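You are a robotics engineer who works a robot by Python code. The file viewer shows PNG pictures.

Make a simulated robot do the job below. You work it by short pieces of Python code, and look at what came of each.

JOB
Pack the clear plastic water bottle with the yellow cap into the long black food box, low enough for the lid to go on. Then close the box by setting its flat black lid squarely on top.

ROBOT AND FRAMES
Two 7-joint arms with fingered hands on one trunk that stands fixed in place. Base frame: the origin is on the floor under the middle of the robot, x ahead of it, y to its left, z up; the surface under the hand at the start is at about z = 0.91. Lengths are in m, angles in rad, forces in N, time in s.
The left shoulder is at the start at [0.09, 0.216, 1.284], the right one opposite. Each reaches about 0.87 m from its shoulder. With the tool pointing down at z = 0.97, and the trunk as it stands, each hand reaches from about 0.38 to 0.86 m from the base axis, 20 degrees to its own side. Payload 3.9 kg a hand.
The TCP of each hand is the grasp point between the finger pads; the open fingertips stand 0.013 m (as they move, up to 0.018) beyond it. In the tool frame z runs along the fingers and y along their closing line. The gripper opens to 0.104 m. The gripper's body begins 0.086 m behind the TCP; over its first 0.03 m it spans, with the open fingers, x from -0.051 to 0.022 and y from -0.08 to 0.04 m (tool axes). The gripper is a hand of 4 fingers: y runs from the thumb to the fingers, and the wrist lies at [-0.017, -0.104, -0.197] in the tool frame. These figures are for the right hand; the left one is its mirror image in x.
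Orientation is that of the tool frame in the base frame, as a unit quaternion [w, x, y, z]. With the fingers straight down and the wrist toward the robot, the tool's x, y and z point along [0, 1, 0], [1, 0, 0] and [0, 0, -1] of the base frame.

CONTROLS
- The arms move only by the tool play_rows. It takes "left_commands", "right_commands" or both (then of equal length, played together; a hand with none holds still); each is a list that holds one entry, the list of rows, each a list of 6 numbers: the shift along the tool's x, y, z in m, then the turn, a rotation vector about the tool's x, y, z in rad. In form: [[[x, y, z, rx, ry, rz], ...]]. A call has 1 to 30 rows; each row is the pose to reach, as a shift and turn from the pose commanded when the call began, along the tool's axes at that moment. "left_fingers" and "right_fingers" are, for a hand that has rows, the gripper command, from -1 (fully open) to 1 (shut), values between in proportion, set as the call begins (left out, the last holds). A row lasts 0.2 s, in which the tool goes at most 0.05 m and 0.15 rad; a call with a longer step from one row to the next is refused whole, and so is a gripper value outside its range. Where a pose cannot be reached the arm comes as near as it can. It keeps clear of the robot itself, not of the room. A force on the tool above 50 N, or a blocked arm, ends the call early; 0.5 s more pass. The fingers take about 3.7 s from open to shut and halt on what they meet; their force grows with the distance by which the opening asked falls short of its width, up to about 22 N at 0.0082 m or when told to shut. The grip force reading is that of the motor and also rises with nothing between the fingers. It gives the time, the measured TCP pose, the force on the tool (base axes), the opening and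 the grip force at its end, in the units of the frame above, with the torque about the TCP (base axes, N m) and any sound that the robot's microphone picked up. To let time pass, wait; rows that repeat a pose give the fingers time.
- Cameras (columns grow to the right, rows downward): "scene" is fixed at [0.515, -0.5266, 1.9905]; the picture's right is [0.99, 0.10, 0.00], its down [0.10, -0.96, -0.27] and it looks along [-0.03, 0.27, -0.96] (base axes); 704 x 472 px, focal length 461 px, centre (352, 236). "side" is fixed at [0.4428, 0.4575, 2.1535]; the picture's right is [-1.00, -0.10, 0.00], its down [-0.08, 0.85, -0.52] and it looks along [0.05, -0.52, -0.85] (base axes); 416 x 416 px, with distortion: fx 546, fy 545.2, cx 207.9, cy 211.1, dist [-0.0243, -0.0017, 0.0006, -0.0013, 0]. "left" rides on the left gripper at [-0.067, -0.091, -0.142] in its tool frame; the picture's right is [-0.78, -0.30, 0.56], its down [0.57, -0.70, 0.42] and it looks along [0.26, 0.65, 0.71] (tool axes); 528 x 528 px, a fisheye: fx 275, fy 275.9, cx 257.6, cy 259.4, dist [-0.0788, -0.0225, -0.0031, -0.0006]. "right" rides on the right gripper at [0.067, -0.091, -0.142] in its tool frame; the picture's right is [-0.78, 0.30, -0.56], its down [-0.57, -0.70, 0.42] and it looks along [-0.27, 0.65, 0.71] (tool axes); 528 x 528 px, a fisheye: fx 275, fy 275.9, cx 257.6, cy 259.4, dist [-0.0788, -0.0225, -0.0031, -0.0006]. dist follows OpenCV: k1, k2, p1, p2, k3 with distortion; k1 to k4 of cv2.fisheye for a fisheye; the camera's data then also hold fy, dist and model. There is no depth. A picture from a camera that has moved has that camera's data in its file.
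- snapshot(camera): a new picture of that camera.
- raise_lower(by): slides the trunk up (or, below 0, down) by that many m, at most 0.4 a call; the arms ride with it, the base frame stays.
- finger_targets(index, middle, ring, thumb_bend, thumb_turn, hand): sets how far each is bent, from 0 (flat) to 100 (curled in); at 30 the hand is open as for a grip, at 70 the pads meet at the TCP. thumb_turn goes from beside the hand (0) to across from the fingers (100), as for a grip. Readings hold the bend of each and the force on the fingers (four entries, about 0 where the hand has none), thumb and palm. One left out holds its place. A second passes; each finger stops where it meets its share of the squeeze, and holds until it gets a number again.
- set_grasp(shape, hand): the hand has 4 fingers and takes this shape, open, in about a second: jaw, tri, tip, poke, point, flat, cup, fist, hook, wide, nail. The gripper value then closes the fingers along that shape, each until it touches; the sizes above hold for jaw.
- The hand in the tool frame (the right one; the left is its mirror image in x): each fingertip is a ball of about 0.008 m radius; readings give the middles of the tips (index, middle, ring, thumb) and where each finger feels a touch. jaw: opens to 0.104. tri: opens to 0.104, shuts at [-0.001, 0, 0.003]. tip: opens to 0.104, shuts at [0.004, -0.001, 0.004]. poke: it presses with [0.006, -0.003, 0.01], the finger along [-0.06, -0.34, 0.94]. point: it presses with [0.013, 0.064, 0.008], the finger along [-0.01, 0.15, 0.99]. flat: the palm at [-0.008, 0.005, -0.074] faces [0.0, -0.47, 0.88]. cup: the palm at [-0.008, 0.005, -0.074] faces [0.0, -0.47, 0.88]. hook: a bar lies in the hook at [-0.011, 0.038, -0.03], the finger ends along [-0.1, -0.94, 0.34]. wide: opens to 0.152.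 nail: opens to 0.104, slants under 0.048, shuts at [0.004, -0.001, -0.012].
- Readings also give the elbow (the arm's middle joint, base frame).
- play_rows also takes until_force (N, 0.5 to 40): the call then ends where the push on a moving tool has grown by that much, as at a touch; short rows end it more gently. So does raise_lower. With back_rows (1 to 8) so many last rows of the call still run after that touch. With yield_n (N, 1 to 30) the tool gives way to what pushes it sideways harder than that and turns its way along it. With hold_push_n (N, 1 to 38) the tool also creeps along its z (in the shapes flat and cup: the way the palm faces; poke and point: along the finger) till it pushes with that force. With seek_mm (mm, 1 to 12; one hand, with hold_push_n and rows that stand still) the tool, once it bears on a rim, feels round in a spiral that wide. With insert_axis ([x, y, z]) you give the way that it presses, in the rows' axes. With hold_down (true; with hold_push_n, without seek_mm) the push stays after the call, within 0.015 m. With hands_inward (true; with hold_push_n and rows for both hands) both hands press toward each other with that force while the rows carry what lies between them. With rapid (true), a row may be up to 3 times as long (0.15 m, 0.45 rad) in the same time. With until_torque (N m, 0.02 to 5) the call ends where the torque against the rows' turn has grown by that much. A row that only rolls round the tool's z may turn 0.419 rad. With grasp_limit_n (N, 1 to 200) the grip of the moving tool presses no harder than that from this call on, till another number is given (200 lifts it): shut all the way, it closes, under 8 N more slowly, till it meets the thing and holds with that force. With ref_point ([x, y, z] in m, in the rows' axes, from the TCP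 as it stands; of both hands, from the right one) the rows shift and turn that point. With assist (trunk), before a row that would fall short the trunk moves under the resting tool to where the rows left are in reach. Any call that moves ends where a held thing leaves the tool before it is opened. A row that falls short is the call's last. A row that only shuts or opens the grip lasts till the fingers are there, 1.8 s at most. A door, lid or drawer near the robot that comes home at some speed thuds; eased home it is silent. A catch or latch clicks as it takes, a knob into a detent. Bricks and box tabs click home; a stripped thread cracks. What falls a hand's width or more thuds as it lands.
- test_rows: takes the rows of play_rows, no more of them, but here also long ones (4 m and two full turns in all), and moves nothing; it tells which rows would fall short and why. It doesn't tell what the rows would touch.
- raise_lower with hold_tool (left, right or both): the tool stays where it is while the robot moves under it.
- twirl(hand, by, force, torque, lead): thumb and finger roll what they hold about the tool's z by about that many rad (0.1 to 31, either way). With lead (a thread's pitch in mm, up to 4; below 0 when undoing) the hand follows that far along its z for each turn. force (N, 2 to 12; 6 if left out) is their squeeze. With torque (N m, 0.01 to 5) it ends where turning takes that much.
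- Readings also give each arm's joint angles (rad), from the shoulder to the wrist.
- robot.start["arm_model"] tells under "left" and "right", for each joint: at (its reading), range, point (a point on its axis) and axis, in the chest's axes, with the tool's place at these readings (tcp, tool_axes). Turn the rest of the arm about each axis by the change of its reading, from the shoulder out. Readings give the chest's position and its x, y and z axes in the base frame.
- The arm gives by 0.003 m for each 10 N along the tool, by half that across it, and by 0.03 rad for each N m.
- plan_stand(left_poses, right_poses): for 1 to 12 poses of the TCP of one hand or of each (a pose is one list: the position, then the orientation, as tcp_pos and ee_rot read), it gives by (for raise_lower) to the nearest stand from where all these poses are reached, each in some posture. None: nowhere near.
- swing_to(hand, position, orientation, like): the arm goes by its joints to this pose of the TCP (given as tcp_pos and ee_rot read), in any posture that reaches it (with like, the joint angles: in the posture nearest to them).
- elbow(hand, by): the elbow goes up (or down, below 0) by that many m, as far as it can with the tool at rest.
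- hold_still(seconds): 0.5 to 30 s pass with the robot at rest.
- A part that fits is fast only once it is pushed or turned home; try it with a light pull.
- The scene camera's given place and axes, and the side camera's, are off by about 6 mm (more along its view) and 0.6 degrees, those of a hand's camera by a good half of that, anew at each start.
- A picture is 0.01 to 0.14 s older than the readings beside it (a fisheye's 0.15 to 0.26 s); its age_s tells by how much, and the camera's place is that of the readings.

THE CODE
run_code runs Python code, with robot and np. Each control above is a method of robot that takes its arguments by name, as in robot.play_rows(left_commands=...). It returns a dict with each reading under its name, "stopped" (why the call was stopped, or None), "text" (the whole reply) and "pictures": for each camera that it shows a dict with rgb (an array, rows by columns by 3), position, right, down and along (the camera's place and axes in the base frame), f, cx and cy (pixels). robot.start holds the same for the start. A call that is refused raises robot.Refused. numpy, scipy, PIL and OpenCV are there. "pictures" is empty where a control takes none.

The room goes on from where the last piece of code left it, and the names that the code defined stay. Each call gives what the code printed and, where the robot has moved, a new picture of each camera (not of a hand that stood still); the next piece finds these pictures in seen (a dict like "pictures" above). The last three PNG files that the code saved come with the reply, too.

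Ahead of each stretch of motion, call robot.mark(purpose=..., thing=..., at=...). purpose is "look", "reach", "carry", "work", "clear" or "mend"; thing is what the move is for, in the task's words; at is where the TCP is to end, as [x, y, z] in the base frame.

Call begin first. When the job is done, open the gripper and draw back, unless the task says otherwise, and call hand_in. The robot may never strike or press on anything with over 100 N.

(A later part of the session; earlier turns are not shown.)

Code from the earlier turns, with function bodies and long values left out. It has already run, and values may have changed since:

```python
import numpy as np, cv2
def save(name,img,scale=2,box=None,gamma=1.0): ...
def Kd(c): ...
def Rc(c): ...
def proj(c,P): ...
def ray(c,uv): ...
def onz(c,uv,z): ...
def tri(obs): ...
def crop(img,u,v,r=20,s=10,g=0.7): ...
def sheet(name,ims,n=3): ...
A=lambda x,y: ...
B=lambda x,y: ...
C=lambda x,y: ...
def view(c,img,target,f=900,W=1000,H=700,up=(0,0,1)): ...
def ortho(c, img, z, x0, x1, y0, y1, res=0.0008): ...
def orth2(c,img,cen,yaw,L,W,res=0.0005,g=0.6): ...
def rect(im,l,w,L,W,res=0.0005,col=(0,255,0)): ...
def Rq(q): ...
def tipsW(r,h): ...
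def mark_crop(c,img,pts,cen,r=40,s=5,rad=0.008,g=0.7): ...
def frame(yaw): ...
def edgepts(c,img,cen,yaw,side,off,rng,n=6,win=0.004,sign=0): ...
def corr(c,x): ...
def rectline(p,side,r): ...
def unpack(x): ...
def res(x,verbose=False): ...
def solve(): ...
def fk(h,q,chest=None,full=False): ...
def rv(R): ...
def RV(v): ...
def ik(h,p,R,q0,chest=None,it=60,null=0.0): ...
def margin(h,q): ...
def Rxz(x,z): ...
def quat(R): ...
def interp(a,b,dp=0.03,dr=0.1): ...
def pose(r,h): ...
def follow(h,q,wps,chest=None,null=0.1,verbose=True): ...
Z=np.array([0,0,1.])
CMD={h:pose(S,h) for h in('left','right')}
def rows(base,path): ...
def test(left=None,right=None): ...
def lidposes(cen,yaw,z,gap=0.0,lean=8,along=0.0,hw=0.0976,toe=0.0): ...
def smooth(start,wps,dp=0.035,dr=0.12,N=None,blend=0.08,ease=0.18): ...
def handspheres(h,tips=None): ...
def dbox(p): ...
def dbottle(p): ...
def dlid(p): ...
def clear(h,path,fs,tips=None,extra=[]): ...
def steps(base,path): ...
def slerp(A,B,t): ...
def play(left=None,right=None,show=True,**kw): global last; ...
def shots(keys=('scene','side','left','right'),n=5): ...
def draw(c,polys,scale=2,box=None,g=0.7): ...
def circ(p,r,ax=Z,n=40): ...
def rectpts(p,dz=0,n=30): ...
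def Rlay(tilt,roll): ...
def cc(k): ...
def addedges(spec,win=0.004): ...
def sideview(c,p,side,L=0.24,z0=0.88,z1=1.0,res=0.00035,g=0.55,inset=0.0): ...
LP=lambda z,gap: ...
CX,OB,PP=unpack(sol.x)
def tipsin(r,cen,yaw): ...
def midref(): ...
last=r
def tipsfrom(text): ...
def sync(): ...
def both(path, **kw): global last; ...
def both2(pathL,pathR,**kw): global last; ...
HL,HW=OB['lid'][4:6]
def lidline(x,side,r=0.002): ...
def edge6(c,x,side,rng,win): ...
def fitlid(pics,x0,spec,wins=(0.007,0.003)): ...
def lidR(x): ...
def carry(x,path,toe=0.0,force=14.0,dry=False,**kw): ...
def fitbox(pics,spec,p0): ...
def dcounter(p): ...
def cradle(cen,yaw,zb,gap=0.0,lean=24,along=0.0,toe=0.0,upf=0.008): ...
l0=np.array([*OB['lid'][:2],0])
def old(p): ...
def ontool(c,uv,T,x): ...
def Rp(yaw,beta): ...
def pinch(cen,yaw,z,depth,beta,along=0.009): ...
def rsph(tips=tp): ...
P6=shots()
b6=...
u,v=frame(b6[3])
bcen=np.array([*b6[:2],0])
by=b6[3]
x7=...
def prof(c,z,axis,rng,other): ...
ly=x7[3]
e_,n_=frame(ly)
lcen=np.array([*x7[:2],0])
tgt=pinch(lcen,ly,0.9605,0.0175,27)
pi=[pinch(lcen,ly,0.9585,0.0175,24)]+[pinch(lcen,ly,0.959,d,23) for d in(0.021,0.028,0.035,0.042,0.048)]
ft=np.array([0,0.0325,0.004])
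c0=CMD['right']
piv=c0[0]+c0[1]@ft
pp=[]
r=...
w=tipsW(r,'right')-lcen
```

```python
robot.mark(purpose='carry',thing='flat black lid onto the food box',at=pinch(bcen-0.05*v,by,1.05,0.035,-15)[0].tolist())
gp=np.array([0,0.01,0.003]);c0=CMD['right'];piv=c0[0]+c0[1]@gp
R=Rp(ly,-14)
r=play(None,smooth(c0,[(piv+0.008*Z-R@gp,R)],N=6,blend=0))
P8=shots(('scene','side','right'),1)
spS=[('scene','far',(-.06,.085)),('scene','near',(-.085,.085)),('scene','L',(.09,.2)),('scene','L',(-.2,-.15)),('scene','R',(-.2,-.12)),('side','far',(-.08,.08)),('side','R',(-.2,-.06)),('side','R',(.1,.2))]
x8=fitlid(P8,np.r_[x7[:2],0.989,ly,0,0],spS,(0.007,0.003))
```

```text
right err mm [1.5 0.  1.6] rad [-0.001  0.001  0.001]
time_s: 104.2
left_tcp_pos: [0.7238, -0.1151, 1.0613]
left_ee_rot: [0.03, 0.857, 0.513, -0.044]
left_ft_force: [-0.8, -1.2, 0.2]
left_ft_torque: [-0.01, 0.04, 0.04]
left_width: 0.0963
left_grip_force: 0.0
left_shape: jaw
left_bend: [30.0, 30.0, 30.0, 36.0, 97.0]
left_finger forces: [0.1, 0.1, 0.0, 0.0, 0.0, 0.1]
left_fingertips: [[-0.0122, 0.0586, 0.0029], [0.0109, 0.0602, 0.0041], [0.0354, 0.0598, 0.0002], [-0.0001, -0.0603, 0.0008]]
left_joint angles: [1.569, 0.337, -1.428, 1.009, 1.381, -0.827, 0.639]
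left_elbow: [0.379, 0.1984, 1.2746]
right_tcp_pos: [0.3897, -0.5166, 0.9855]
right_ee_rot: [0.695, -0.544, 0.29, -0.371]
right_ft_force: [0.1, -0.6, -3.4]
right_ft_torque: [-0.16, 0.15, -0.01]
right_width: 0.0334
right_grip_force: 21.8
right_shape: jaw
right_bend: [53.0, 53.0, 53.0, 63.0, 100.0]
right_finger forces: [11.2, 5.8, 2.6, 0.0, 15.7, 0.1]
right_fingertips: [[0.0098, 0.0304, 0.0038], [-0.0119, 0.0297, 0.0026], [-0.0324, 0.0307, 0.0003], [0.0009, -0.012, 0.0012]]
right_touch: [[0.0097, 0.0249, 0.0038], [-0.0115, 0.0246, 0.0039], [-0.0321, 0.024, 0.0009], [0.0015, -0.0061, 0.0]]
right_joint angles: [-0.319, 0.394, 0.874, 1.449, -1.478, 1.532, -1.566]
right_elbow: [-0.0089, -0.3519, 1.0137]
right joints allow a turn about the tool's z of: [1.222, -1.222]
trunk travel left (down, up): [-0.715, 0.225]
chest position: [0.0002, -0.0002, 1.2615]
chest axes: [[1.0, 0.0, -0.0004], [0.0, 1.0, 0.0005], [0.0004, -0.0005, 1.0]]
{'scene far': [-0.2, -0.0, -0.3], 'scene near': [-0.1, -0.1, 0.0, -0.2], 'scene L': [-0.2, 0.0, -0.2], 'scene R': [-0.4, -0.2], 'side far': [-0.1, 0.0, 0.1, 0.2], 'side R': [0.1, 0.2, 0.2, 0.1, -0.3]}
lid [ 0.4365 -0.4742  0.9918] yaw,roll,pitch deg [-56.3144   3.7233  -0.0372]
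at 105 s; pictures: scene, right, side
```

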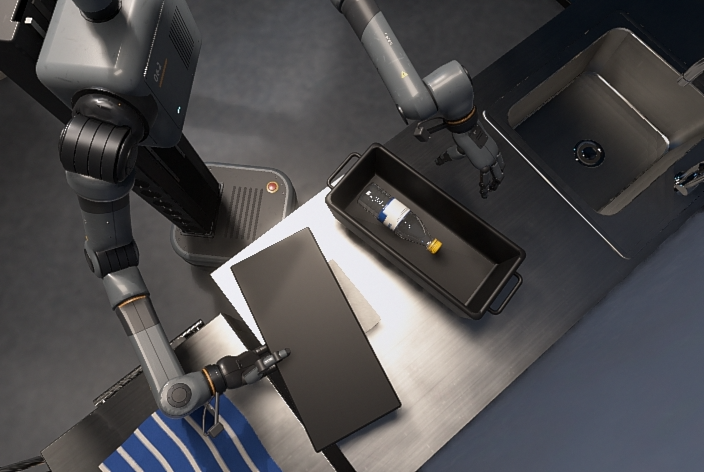

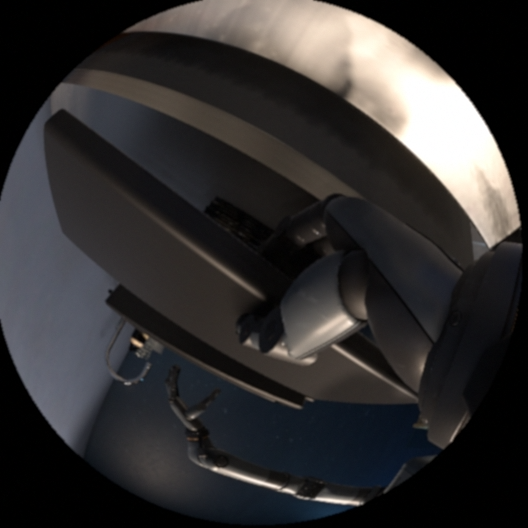

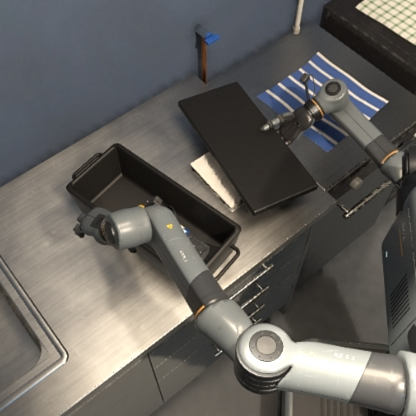

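```python
P9=shots(('right',),1)
def drift(a,b):
    out=[]
    for (x0,y0,x1,y1) in((50,108,90,150),(120,160,200,230)):
        pass
    c=corr(a,CX['right'])
    for side,rng in(('far',(-.08,.08)),('L',(0.14,0.2))):
        qa=np.array(edge6(c,x8,side,rng,0.008));c2=dict(c);c2['rgb']=b['rgb'];qb=np.array(edge6(c2,x8,side,rng,0.008));out+=list(np.linalg.norm(qa-qb,axis=1))
    return np.array(out)
dr=drift(P8['right'],P9['right']);print('drift px',dr)
def lidpath(x,wps,**kw):
    # lid waypoints -> commanded TCP poses
    L0=(x[:3],lidR(x));c=CMD['right'];return [(p+R@L0[1].T@(c[0]-L0[0]),R@L0[1].T@c[1]) for p,R in smooth(L0,wps,**kw)]
OFF=0.052
Lt=lambda z,roll:(bcen-OFF*v+z*Z,lidR([0,0,0,by,np.radians(roll),0]))
pc=lidpath(x8,[(np.r_[x8[:2],1.075],lidR([0,0,0,x8[3]+0.03,0.04,0])),(0.5*(x8[:3]*[1,1,0]+bcen-OFF*v)+1.095*Z,lidR([0,0,0,(x8[3]+by)/2+0.03,0.02,0])),Lt(1.09,0),Lt(1.068,-2)],dp=0.024,blend=0.08,ease=0.25)
print(steps(CMD['right'],pc));t=test(None,pc)
if 'every row' in t['text'] and np.median(dr)<0.7:
    r=play(None,pc)
```

```text
drift px [0.1294 0.     0.     0.263  0.    ]
(np.float64(0.024), np.float64(0.033), 22)
  TEST: every row is in reach
right fingertips at the last pose, as now bent (base frame): [[0.608, -0.325, 1.038], [0.59, -0.315, 1.038], [0.571, -0.305, 1.037], [0.596, -0.328, 1.079]]
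right err mm [ 0.7  1.1 -0.6] rad [-0.003  0.001 -0.005]
time_s: 113.4
left_tcp_pos: [0.7241, -0.115, 1.0608]
left_ee_rot: [0.03, 0.857, 0.513, -0.044]
left_ft_force: [0.3, 0.4, 0.5]
left_ft_torque: [-0.01, -0.02, 0.0]
left_width: 0.0963
left_grip_force: 0.0
left_shape: jaw
left_bend: [30.0, 30.0, 30.0, 36.0, 97.0]
left_finger forces: [0.0, 0.0, 0.1, 0.0, 0.0, 0.0]
left_fingertips: [[-0.0122, 0.0586, 0.0029], [0.0109, 0.0602, 0.0041], [0.0354, 0.0598, 0.0002], [-0.0001, -0.0603, 0.0008]]
left_joint angles: [1.569, 0.335, -1.429, 1.009, 1.381, -0.827, 0.639]
left_elbow: [0.379, 0.1984, 1.2746]
right_tcp_pos: [0.5952, -0.3258, 1.066]
right_ee_rot: [0.723, -0.627, 0.189, -0.218]
right_ft_force: [0.2, 0.4, -3.7]
right_ft_torque: [-0.25, 0.13, 0.0]
right_width: 0.0325
right_grip_force: 22.1
right_shape: jaw
right_bend: [53.0, 53.0, 53.0, 63.0, 100.0]
right_finger forces: [11.4, 6.5, 2.7, 0.0, 16.9, 0.1]
right_fingertips: [[0.0098, 0.0304, 0.0038], [-0.0112, 0.0313, 0.0033], [-0.0319, 0.0308, -0.0005], [0.0006, -0.0109, 0.0016]]
right_touch: [[0.0095, 0.0256, 0.005], [-0.0105, 0.0265, 0.0041], [-0.0313, 0.0252, 0.0006], [0.0012, -0.0062, 0.0]]
right_joint angles: [0.197, 0.595, 0.382, 1.389, -1.634, 1.497, -1.267]
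right_elbow: [0.1546, -0.3907, 1.038]
right joints allow a turn about the tool's z of: [1.396, -1.396]
trunk travel left (down, up): [-0.715, 0.225]
chest position: [0.0006, -0.0001, 1.2618]
chest axes: [[1.0, 0.0, -0.0008], [0.0, 1.0, 0.0004], [0.0008, -0.0004, 1.0]]
at 114 s; pictures: scene, right, side
```

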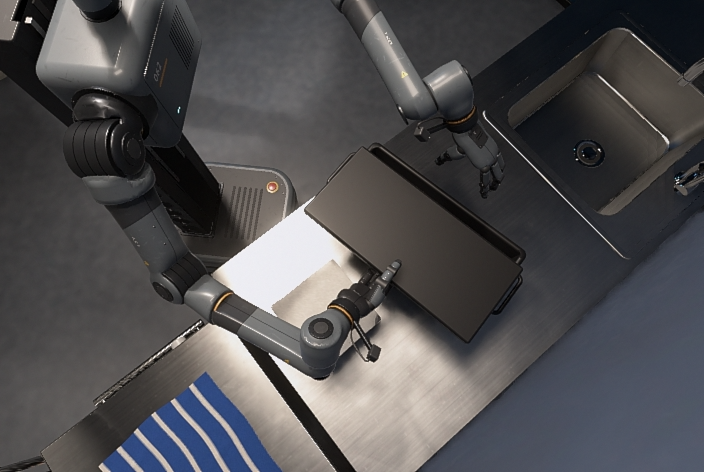

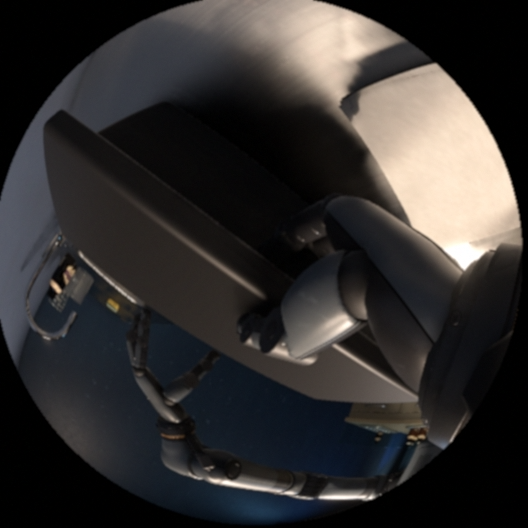

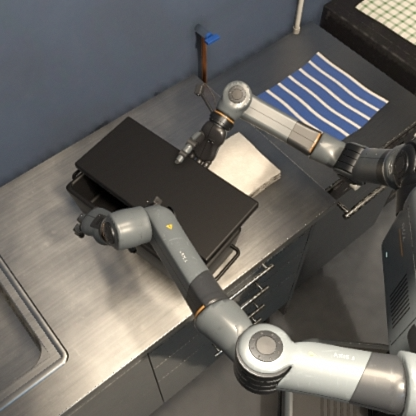

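```python
P10=shots(('scene','side','left'),2)
spB=[('scene','far',(-.085,-.03)),('scene','near',(-.085,-.02)),('scene','R',(-.2,-.08)),('scene','R',(.12,.2)),('side','far',(-.08,.04)),('side','R',(.09,.2)),('side','R',(-.14,-.05)),('left','far',(-.07,.06)),('left','R',(.13,.2))]
x10=fitlid(P10,np.r_[Lt(1.068,-2)[0],by,np.radians(-2),0],spB,(0.006,0.003))
def rel(x): return 'along %.4f across %.4f z %.4f yaw %.2f'%((x[:3]-bcen)@u,(x[:3]-bcen)@v,x[2],np.degrees(x[3]-by))
print(rel(x10));tipsin(last,bcen,by)
c=corr(P10['left'],CX['left'])
im,_=view(c,c['rgb'],bcen+0.1*u+0.03*v+1.04*Z,f=650,W=1200,H=800);save('a.png',im,1,None,0.5)
sheet('b.png',[rect(orth2(corr(P10[k],CX[k]),P10[k]['rgb'],bcen+1.022*Z,by,0.26,0.18,0.0005),b6[4],b6[5],0.26,0.18,0.0005) for k in('scene',)],1)
```

```text
{'scene far': [0.4], 'scene near': [0.2], 'scene R': [-0.3, 0.1, 0.5, -0.1, 0.4], 'side far': [-0.2, -0.0, -0.1], 'side R': [-0.3, -0.5, -0.0, -0.1], 'left far': [0.1, 0.1, -0.0], 'left R': [0.5]}
lid [ 0.6216 -0.2696  1.0671] yaw,roll,pitch deg [-33.6534  -1.0288   0.1167]
along -0.0003 across -0.0534 z 1.0671 yaw -0.29
left index,thumb [ 0.0598  0.1249  1.0596 -0.0598  0.1264  1.0596] F [0.0, 0.0, 0.1, 0.0, 0.0, 0.0] ft [0.3, 0.4, 0.5]
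right index,thumb [ 0.0184 -0.1069  1.0364  0.0091 -0.1149  1.077 ] F [11.4, 6.5, 2.7, 0.0, 16.9, 0.1] ft [0.2, 0.4, -3.7]
at 117 s; pictures: a.png, b.png
```

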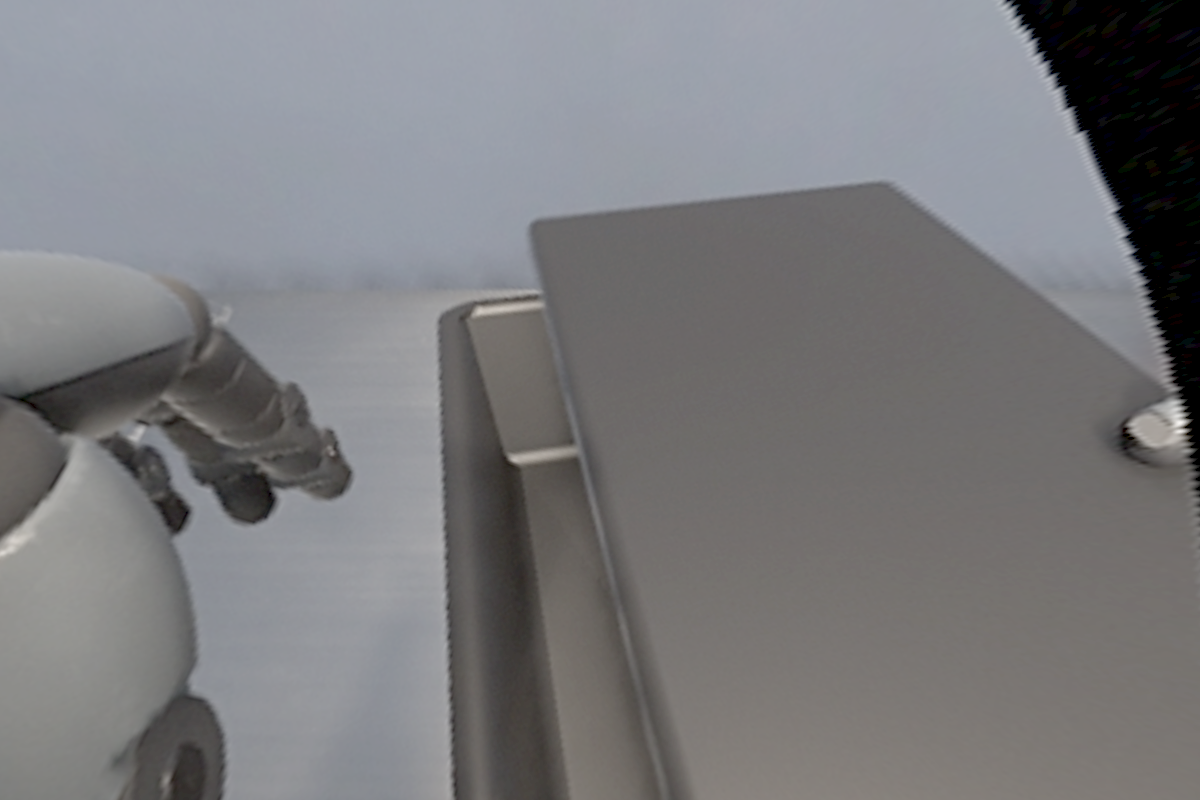

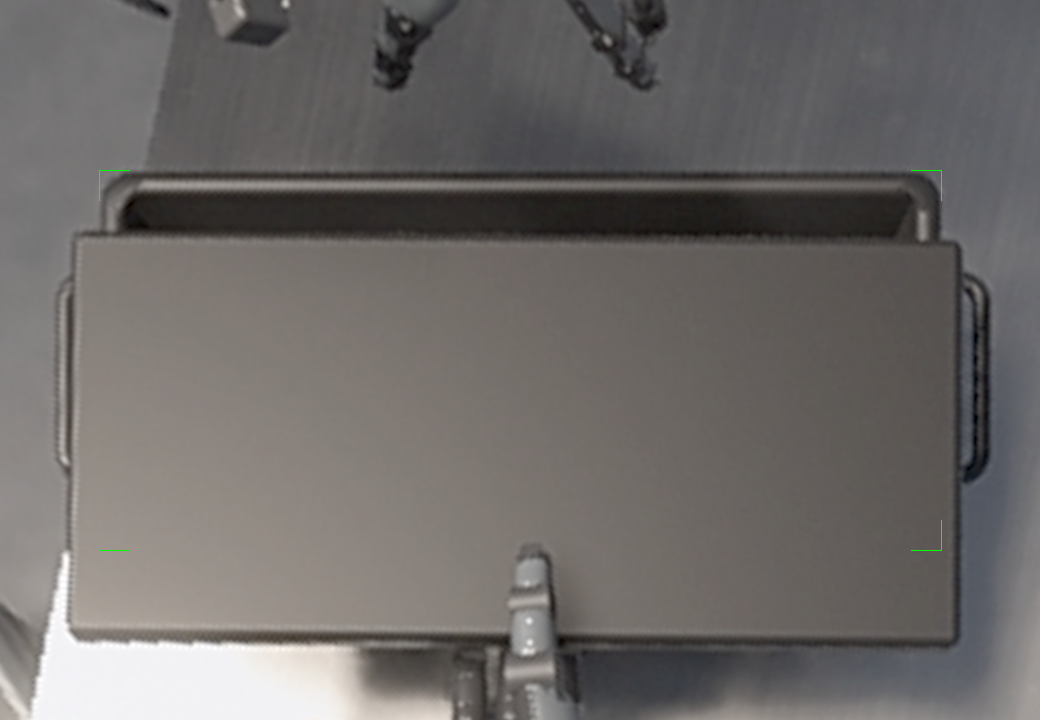

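```python
pc=lidpath(x10,[Lt(1.058,-5),Lt(1.045,-5)],N=8,blend=0,ease=0.01)
r=play(None,pc,until_force=2.8);tipsin(r,bcen,by)
P11=shots(('scene','side','left'),1)
x11=fitlid(P11,np.r_[Lt(1.052,-5)[0],by,np.radians(-5),0],spB,(0.006,0.003));print(rel(x11))
```

```text
right err mm [1.1 0.1 3.2] rad [ 0.006 -0.002 -0.001]
time_s: 121.7
left_tcp_pos: [0.7237, -0.1148, 1.0611]
left_ee_rot: [0.03, 0.857, 0.513, -0.044]
left_ft_force: [-0.6, -0.9, -0.3]
left_ft_torque: [0.0, -0.02, 0.0]
left_width: 0.0963
left_grip_force: 0.0
left_shape: jaw
left_bend: [30.0, 30.0, 30.0, 36.0, 97.0]
left_finger forces: [0.0, 0.1, 0.1, 0.0, 0.0, 0.0]
left_fingertips: [[-0.0122, 0.0586, 0.0029], [0.0109, 0.0602, 0.0041], [0.0354, 0.0598, 0.0002], [-0.0001, -0.0603, 0.0008]]
left_joint angles: [1.569, 0.335, -1.429, 1.009, 1.381, -0.827, 0.639]
left_elbow: [0.379, 0.1984, 1.2746]
right_tcp_pos: [0.597, -0.3258, 1.052]
right_ee_rot: [0.705, -0.65, 0.193, -0.209]
right_ft_force: [-0.1, -0.1, -2.0]
right_ft_torque: [-0.18, 0.05, -0.01]
right_width: 0.0323
right_grip_force: 22.0
right_shape: jaw
right_bend: [52.0, 52.0, 52.0, 63.0, 100.0]
right_finger forces: [10.8, 6.2, 2.2, 0.0, 16.9, 0.0]
right_fingertips: [[0.01, 0.0309, 0.0047], [-0.0104, 0.0311, 0.0043], [-0.0318, 0.0315, 0.0017], [0.0006, -0.0109, 0.0016]]
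right_touch: [[0.0101, 0.0263, 0.005], [-0.0111, 0.0263, 0.0042], [-0.0327, 0.0245, 0.0008], [0.001, -0.0055, 0.0007]]
right_joint angles: [0.199, 0.62, 0.347, 1.377, -1.665, 1.494, -1.264]
right_elbow: [0.1551, -0.3955, 1.0458]
right joints allow a turn about the tool's z of: [1.396, -1.396]
trunk travel left (down, up): [-0.715, 0.225]
chest position: [0.0001, 0.0001, 1.2618]
chest axes: [[1.0, 0.0001, -0.0003], [-0.0001, 1.0, 0.0003], [0.0003, -0.0003, 1.0]]
stopped in row 8 (right hand): the force on the tool changed by as much as was asked; the commanded pose now lies on the row's line, as far along as the tool got
left index,thumb [ 0.0593  0.1249  1.0599 -0.0602  0.1263  1.0599] F [0.0, 0.1, 0.1, 0.0, 0.0, 0.0] ft [-0.6, -0.9, -0.3]
right index,thumb [ 0.02   -0.1067  1.0216  0.0106 -0.1132  1.063 ] F [10.8, 6.2, 2.2, 0.0, 16.9, 0.0] ft [-0.1, -0.1, -2.0]
{'scene far': [0.3], 'scene near': [0.0], 'scene R': [-0.4, 0.1, 0.3, 0.3, 0.4], 'side far': [-0.2, -0.2, -0.4], 'side R': [-0.5, -0.7, 0.0, 0.0], 'left far': [0.5, 0.4, -0.1], 'left R': [0.5]}
lid [ 0.6222 -0.2683  1.0497] yaw,roll,pitch deg [-33.4489  -2.9382  -0.7622]
along -0.0005 across -0.0520 z 1.0497 yaw -0.09
at 123 s; pictures: scene, right, side
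```

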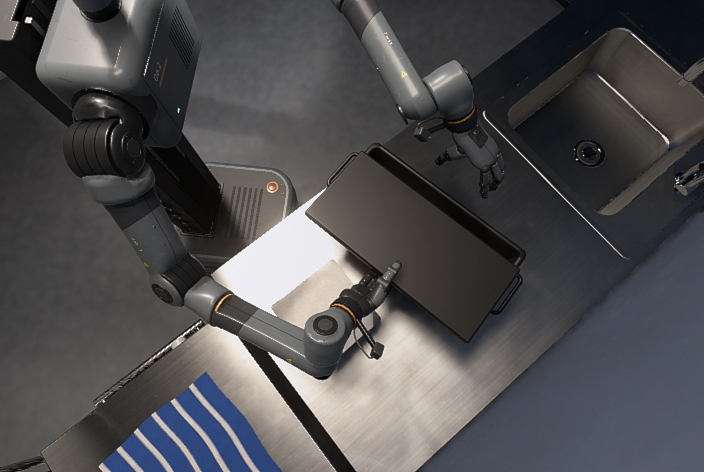

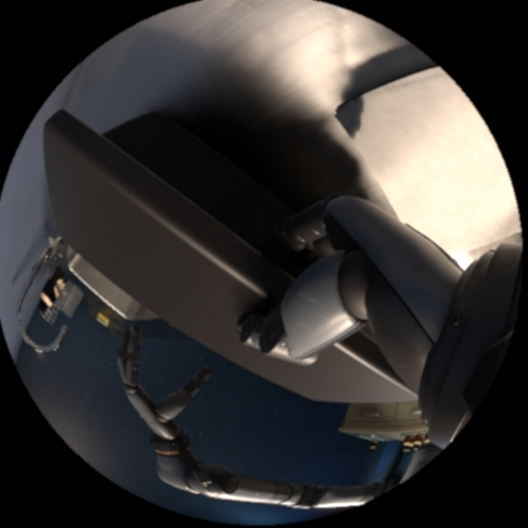

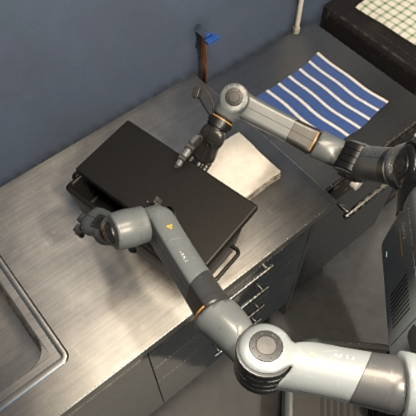

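```python
CMD['right']=(pc[-1][0]+0.003*Z,pc[-1][1])
robot.mark(purpose='clear',thing='flat black lid',at=(CMD['right'][0]-0.057*v).tolist())
r=play(None,[CMD['right']],right_fingers=-0.15,show=False);tipsin(r,bcen,by);print(r['right_width'],r['right_fingertips'],r['stopped'])
P12=shots(('scene','side','left'),2)
x12=fitlid(P12,x11,spB,(0.006,0.003));print(rel(x12))
c=corr(P12['left'],CX['left'])
im,_=view(c,c['rgb'],bcen+0.1*u+0.03*v+1.04*Z,f=650,W=1200,H=800);save('a.png',im,1,None,0.5)
sheet('b.png',[crop(P12['side']['rgb'],85,172,28,12,0.55),crop(P12['side']['rgb'],212,262,28,12,0.55)],2)
```

```text
right err mm [ 1.3 -0.   0.1] rad [ 0.    -0.001 -0.001]
left index,thumb [ 0.0591  0.125   1.06   -0.0604  0.1264  1.06  ] F [0.0, 0.1, 0.1, 0.0, 0.0, 0.0] ft [0.09, -0.17, -0.2]
right index,thumb [ 0.0204 -0.107   1.0151  0.0097 -0.1135  1.0896] F [0.1, 0.1, 0.1, 0.0, 0.0, 0.1] ft [0.21, -0.04, -0.68]
0.06 [[0.0101, 0.0372, 0.0041], [-0.0115, 0.0372, 0.0041], [-0.0328, 0.0378, 0.0011], [-0.0005, -0.0376, 0.0033]] None
{'scene far': [0.5], 'scene near': [-0.2], 'scene R': [-0.4, -0.0, 0.3, 0.1, 0.5], 'side far': [-0.5, -0.5, -0.5], 'side R': [-0.5, -0.7, 0.0, 0.2], 'left far': [0.6, 0.4, 0.0], 'left R': [0.5]}
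lid [ 0.6224 -0.2683  1.0493] yaw,roll,pitch deg [-33.3282  -3.0891  -0.8092]
along -0.0003 across -0.0520 z 1.0493 yaw 0.03
at 128 s; pictures: scene, right, side, a.png, b.png
```

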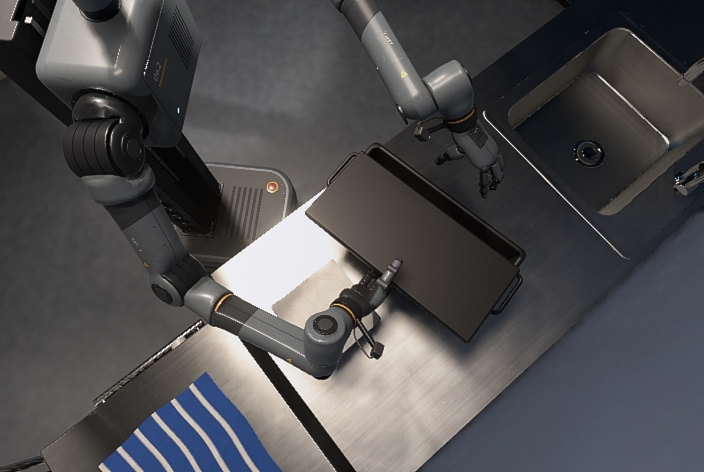

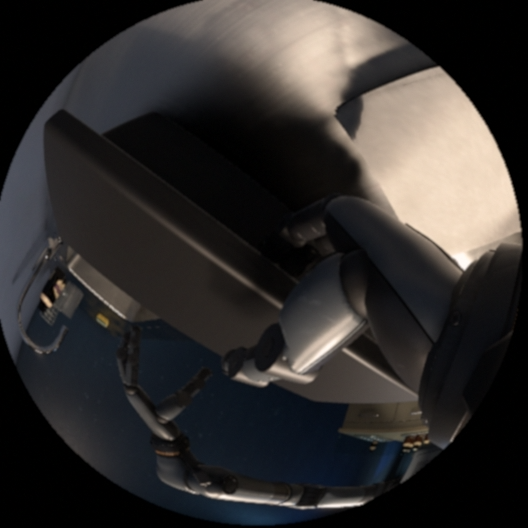

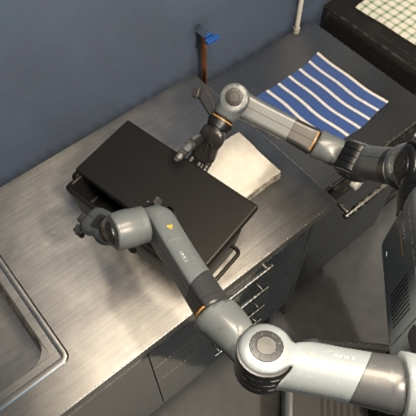

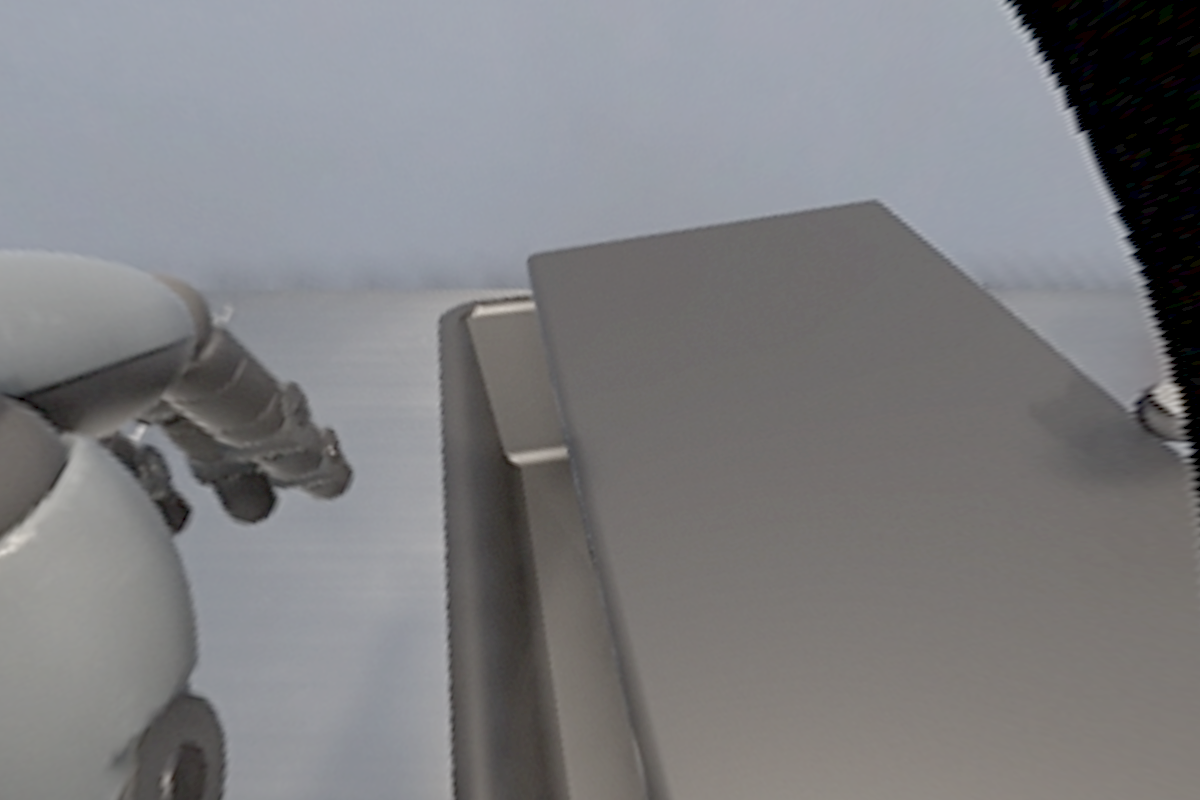

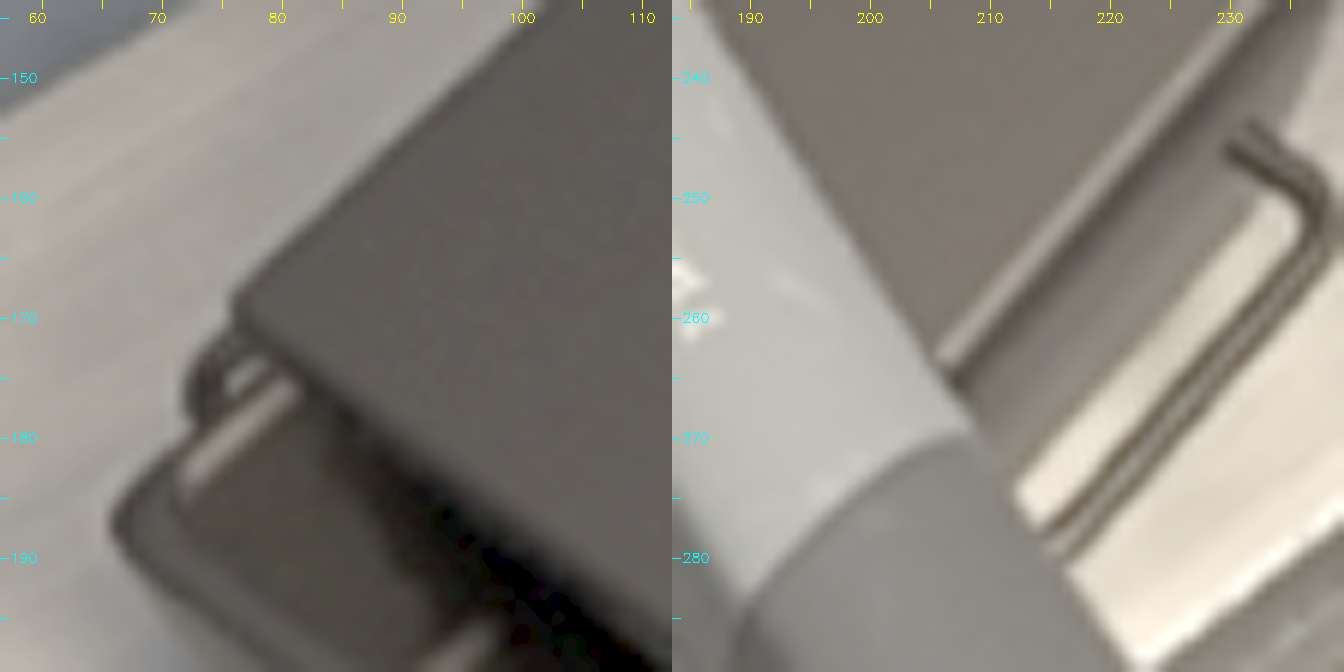

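```python
ftp=np.array([-0.0007,0.0372,0.0041]);c0=CMD['right'];Rh=c0[1]
off0=pose(last,'right')[0]-c0[0]
def fing(al,ac,z): return (bcen+al*u+ac*v+z*Z-Rh@ftp,Rh)
pw=smooth(c0,[fing(0.002,-0.15,1.017),fing(0,-0.166,1.03),fing(0,-0.164,1.049),fing(0,-0.160,1.049)],dp=0.014,blend=0.05)
print(np.array([[(p+R@ftp-bcen)@v,(p+R@ftp)[2]] for p,R in pw]).T)
r=play(None,pw,show=False);tipsin(r,bcen,by)
if not r['stopped'] and max(r['right_finger forces'])<0.6:
    ps=[fing(0,ac,z) for ac,z in((-0.154,1.049),(-0.146,1.0485),(-0.138,1.048),(-0.130,1.047),(-0.122,1.046),(-0.114,1.0445),(-0.108,1.041),(-0.1035,1.038))]
    robot.mark(purpose='work',thing='flat black lid, slid squarely onto the box',at=ps[-1][0].tolist())
    r=play(None,ps,until_force=5.5);tipsin(r,bcen,by)
```

```text
[[-0.1124 -0.1245 -0.1375 -0.1503 -0.1606 -0.1654 -0.1635 -0.16  ]
 [ 1.0152  1.0158  1.0164  1.0177  1.0256  1.0362  1.0478  1.049 ]]
right err mm [ 1.2 -0.8 -2. ] rad [ 0.    -0.001 -0.001]
left index,thumb [ 0.0591  0.125   1.0601 -0.0604  0.1264  1.0601] F [0.1, 0.1, 0.0, 0.1, 0.0, 0.0] ft [0.1, -0.1, 0.8]
right index,thumb [ 0.0123 -0.16    1.047   0.0016 -0.1665  1.1215] F [0.0, 0.1, 0.1, 0.0, 0.0, 0.0] ft [-0.2, 0.0, -0.1]
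right err mm [-0.3 -0.3 -2. ] rad [ 0.002 -0.003  0.   ]
time_s: 135.1
left_tcp_pos: [0.7232, -0.1152, 1.0615]
left_ee_rot: [0.03, 0.857, 0.513, -0.044]
left_ft_force: [-0.2, -0.3, 0.2]
left_ft_torque: [-0.03, -0.01, -0.05]
left_width: 0.0963
left_grip_force: 0.1
left_shape: jaw
left_bend: [30.0, 30.0, 30.0, 36.0, 97.0]
left_finger forces: [0.1, 0.0, 0.0, 0.0, 0.1, 0.1]
left_fingertips: [[-0.0122, 0.0586, 0.0029], [0.0109, 0.0602, 0.0041], [0.0354, 0.0598, 0.0002], [-0.0001, -0.0603, 0.0008]]
left_joint angles: [1.569, 0.335, -1.428, 1.009, 1.381, -0.827, 0.639]
left_elbow: [0.379, 0.1984, 1.2746]
right_tcp_pos: [0.5909, -0.318, 1.0728]
right_ee_rot: [0.704, -0.651, 0.192, -0.209]
right_ft_force: [-0.9, -0.8, 1.5]
right_ft_torque: [-0.06, 0.03, -0.01]
right_width: 0.0591
right_grip_force: 0.1
right_shape: jaw
right_bend: [47.0, 47.0, 47.0, 47.0, 100.0]
right_finger forces: [1.1, 0.5, 0.0, 0.0, 0.0, 0.0]
right_fingertips: [[0.0108, 0.0364, 0.004], [-0.0114, 0.0369, 0.0039], [-0.0328, 0.0378, 0.0011], [-0.0005, -0.0376, 0.0033]]
right_touch: [[0.0153, 0.0402, 0.0127], [-0.0121, 0.0377, 0.0132], -, -]
right_joint angles: [0.194, 0.642, 0.346, 1.443, -1.651, 1.499, -1.196]
right_elbow: [0.1502, -0.4005, 1.0468]
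right joints allow a turn about the tool's z of: [6.283, -1.571]
trunk travel left (down, up): [-0.715, 0.225]
chest position: [-0.0007, -0.0008, 1.2632]
chest axes: [[1.0, -0.0001, 0.0001], [0.0001, 1.0, 0.0005], [-0.0001, -0.0005, 1.0]]
left index,thumb [ 0.0591  0.1243  1.0603 -0.0604  0.1257  1.0603] F [0.1, 0.0, 0.0, 0.0, 0.1, 0.1] ft [-0.2, -0.3, 0.2]
right index,thumb [ 0.0115 -0.1039  1.0368  0.0001 -0.1105  1.1105] F [1.1, 0.5, 0.0, 0.0, 0.0, 0.0] ft [-0.9, -0.8, 1.5]
at 136 s; pictures: scene, right, side
```

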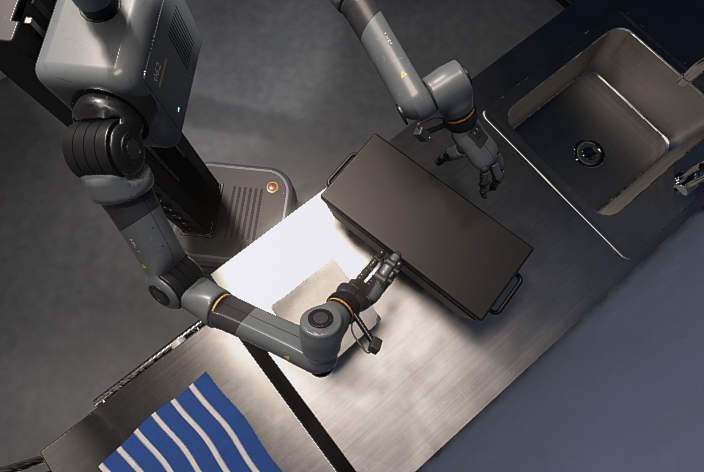

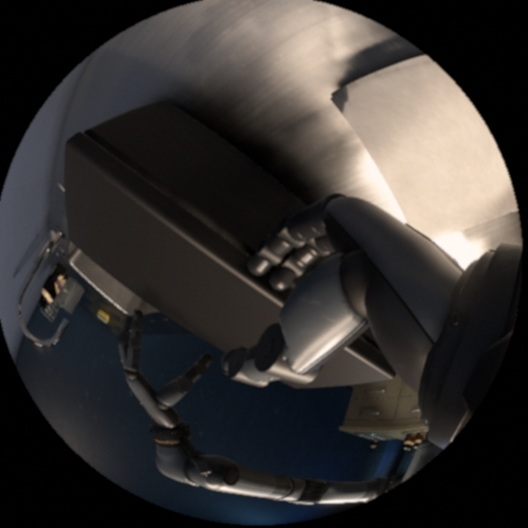

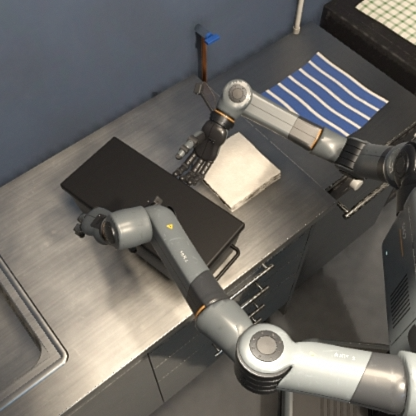

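```python
P13=shots(n=3)
spC=[('scene','far',(-.085,-.065)),('scene','far',(.05,.085)),('scene','near',(.05,.085)),('scene','near',(-.09,-.07)),('scene','L',(-.2,.2)),('side','far',(-.08,.08)),('side','R',(.06,.2)),('side','R',(-.19,-.12)),('left','far',(-.07,.08)),('left','R',(.1,.2)),('left','L',(-.1,.2))]
x13=fitlid(P13,np.r_[bcen[:2],1.048,by,0,0],spC,(0.008,0.003));print(rel(x13))
c13={k:corr(P13[k],CX[k]) for k in P13}
sheet('a.png',[sideview(c13['right'],b6,'R',z0=0.98,z1=1.08,g=0.4),sideview(c13['scene'],b6,'R',z0=0.98,z1=1.08,g=0.5),sideview(c13['side'],b6,'L',z0=0.98,z1=1.08,g=0.5),sideview(c13['side'],b6,'near',z0=0.98,z1=1.08,g=0.5)],1)
im,_=view(c13['right'],P13['right']['rgb'],bcen+0.06*u-0.095*v+1.03*Z,f=550,W=1300,H=600);save('b.png',im,1,None,0.4)
im,_=view(c13['left'],P13['left']['rgb'],bcen+0.1*u+0.03*v+1.04*Z,f=650,W=1200,H=800);save('c.png',im,1,None,0.5)
```

```text
{'scene far': [-0.0, 0.4], 'scene near': [0.1, -1.3], 'scene L': [-0.0, -0.2, -0.2, -0.4, -0.6], 'side far': [-0.7, -0.5, -0.4, -0.2], 'side R': [0.5, 0.5, 0.5, 0.3], 'left far': [0.1, 0.2, 0.4], 'left R': [-0.2, -0.2], 'left L': [0.5, 0.5, 0.5, 0.7, 0.7]}
lid [ 0.6518 -0.2201  1.0451] yaw,roll,pitch deg [-33.2041  -0.3132  -0.0732]
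along -0.0023 across 0.0045 z 1.0451 yaw 0.16
at 141 s; pictures: a.png, b.png, c.png
```

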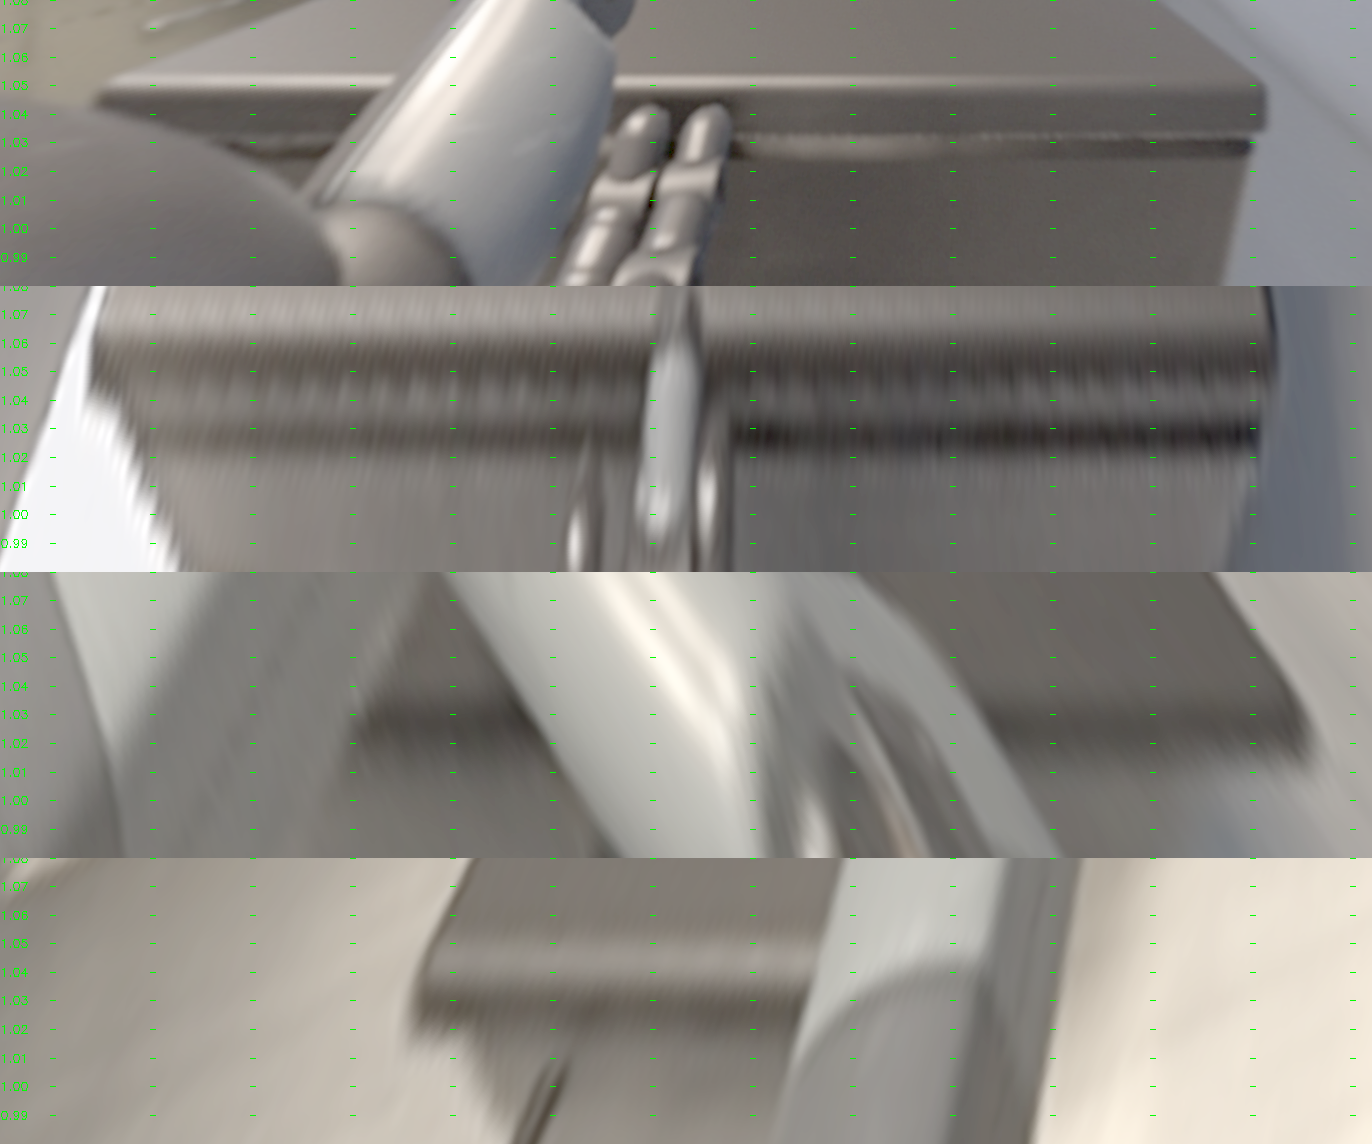

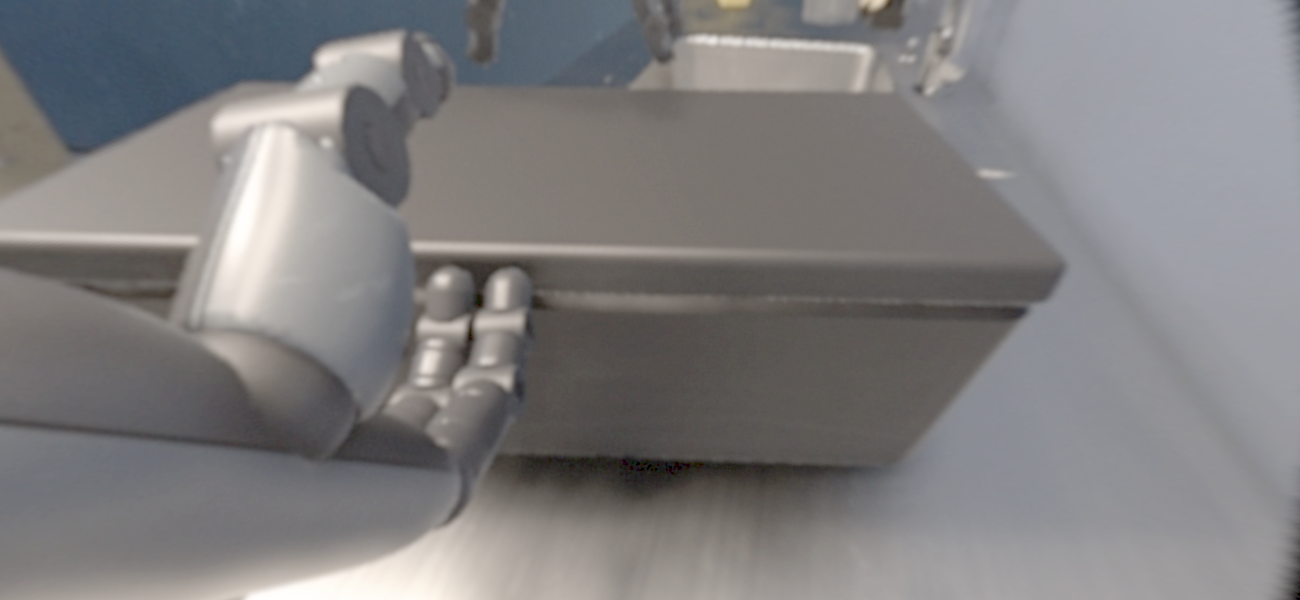

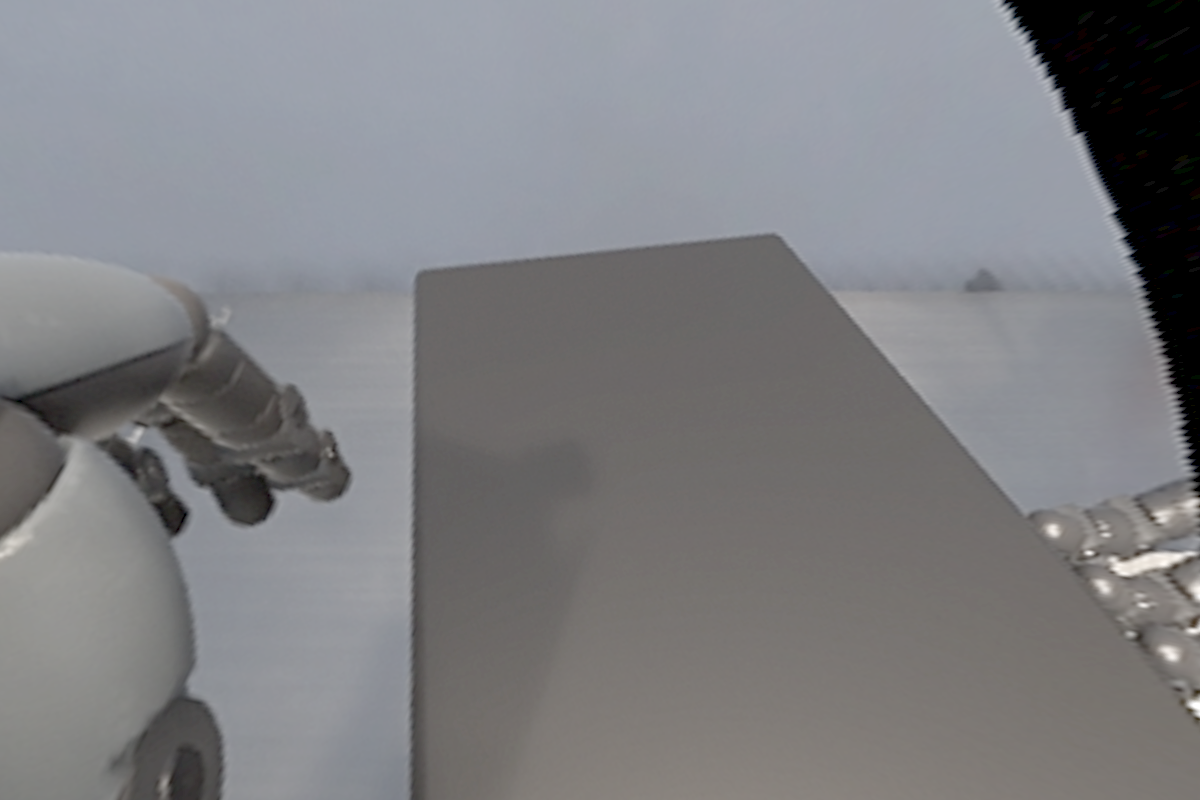

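```python
def patch(P,k,al,z=0.995): return orth2(corr(P[k],CX[k]),P[k]['rgb'],bcen+al*u+z*Z,by,0.03,0.085,0.00025,0.6)
sheet('a.png',[patch(P6,'scene',0.225),patch(P13,'scene',0.225),patch(P6,'side',-0.225),patch(P13,'side',-0.225)],4)
for k,al,sl in(('scene',0.225,slice(135,230)),('side',-0.225,slice(10,130))):
    a_=cv2.cvtColor(patch(P6,k,al),cv2.COLOR_RGB2GRAY);b_=cv2.cvtColor(patch(P13,k,al),cv2.COLOR_RGB2GRAY)
    m=cv2.matchTemplate(b_,a_[40:-40,sl],cv2.TM_CCOEFF_NORMED);j,i=np.unravel_index(m.argmax(),m.shape)
    print(k,'handle shift along, across mm',(i-sl.start)*.25,-(j-40)*.25,m.max().round(2))
sheet('b.png',[rect(orth2(c13[k],P13[k]['rgb'],l0+0.9375*Z,OB['lid'][3],0.14,0.14,0.0005,0.9),0.089,0.089,0.14,0.14,0.0005) for k in('scene','side')],2)
```

```text
scene handle shift along, across mm 0.0 0.0 0.93
side handle shift along, across mm 0.0 0.25 1.0
at 141 s; pictures: a.png, b.png
```

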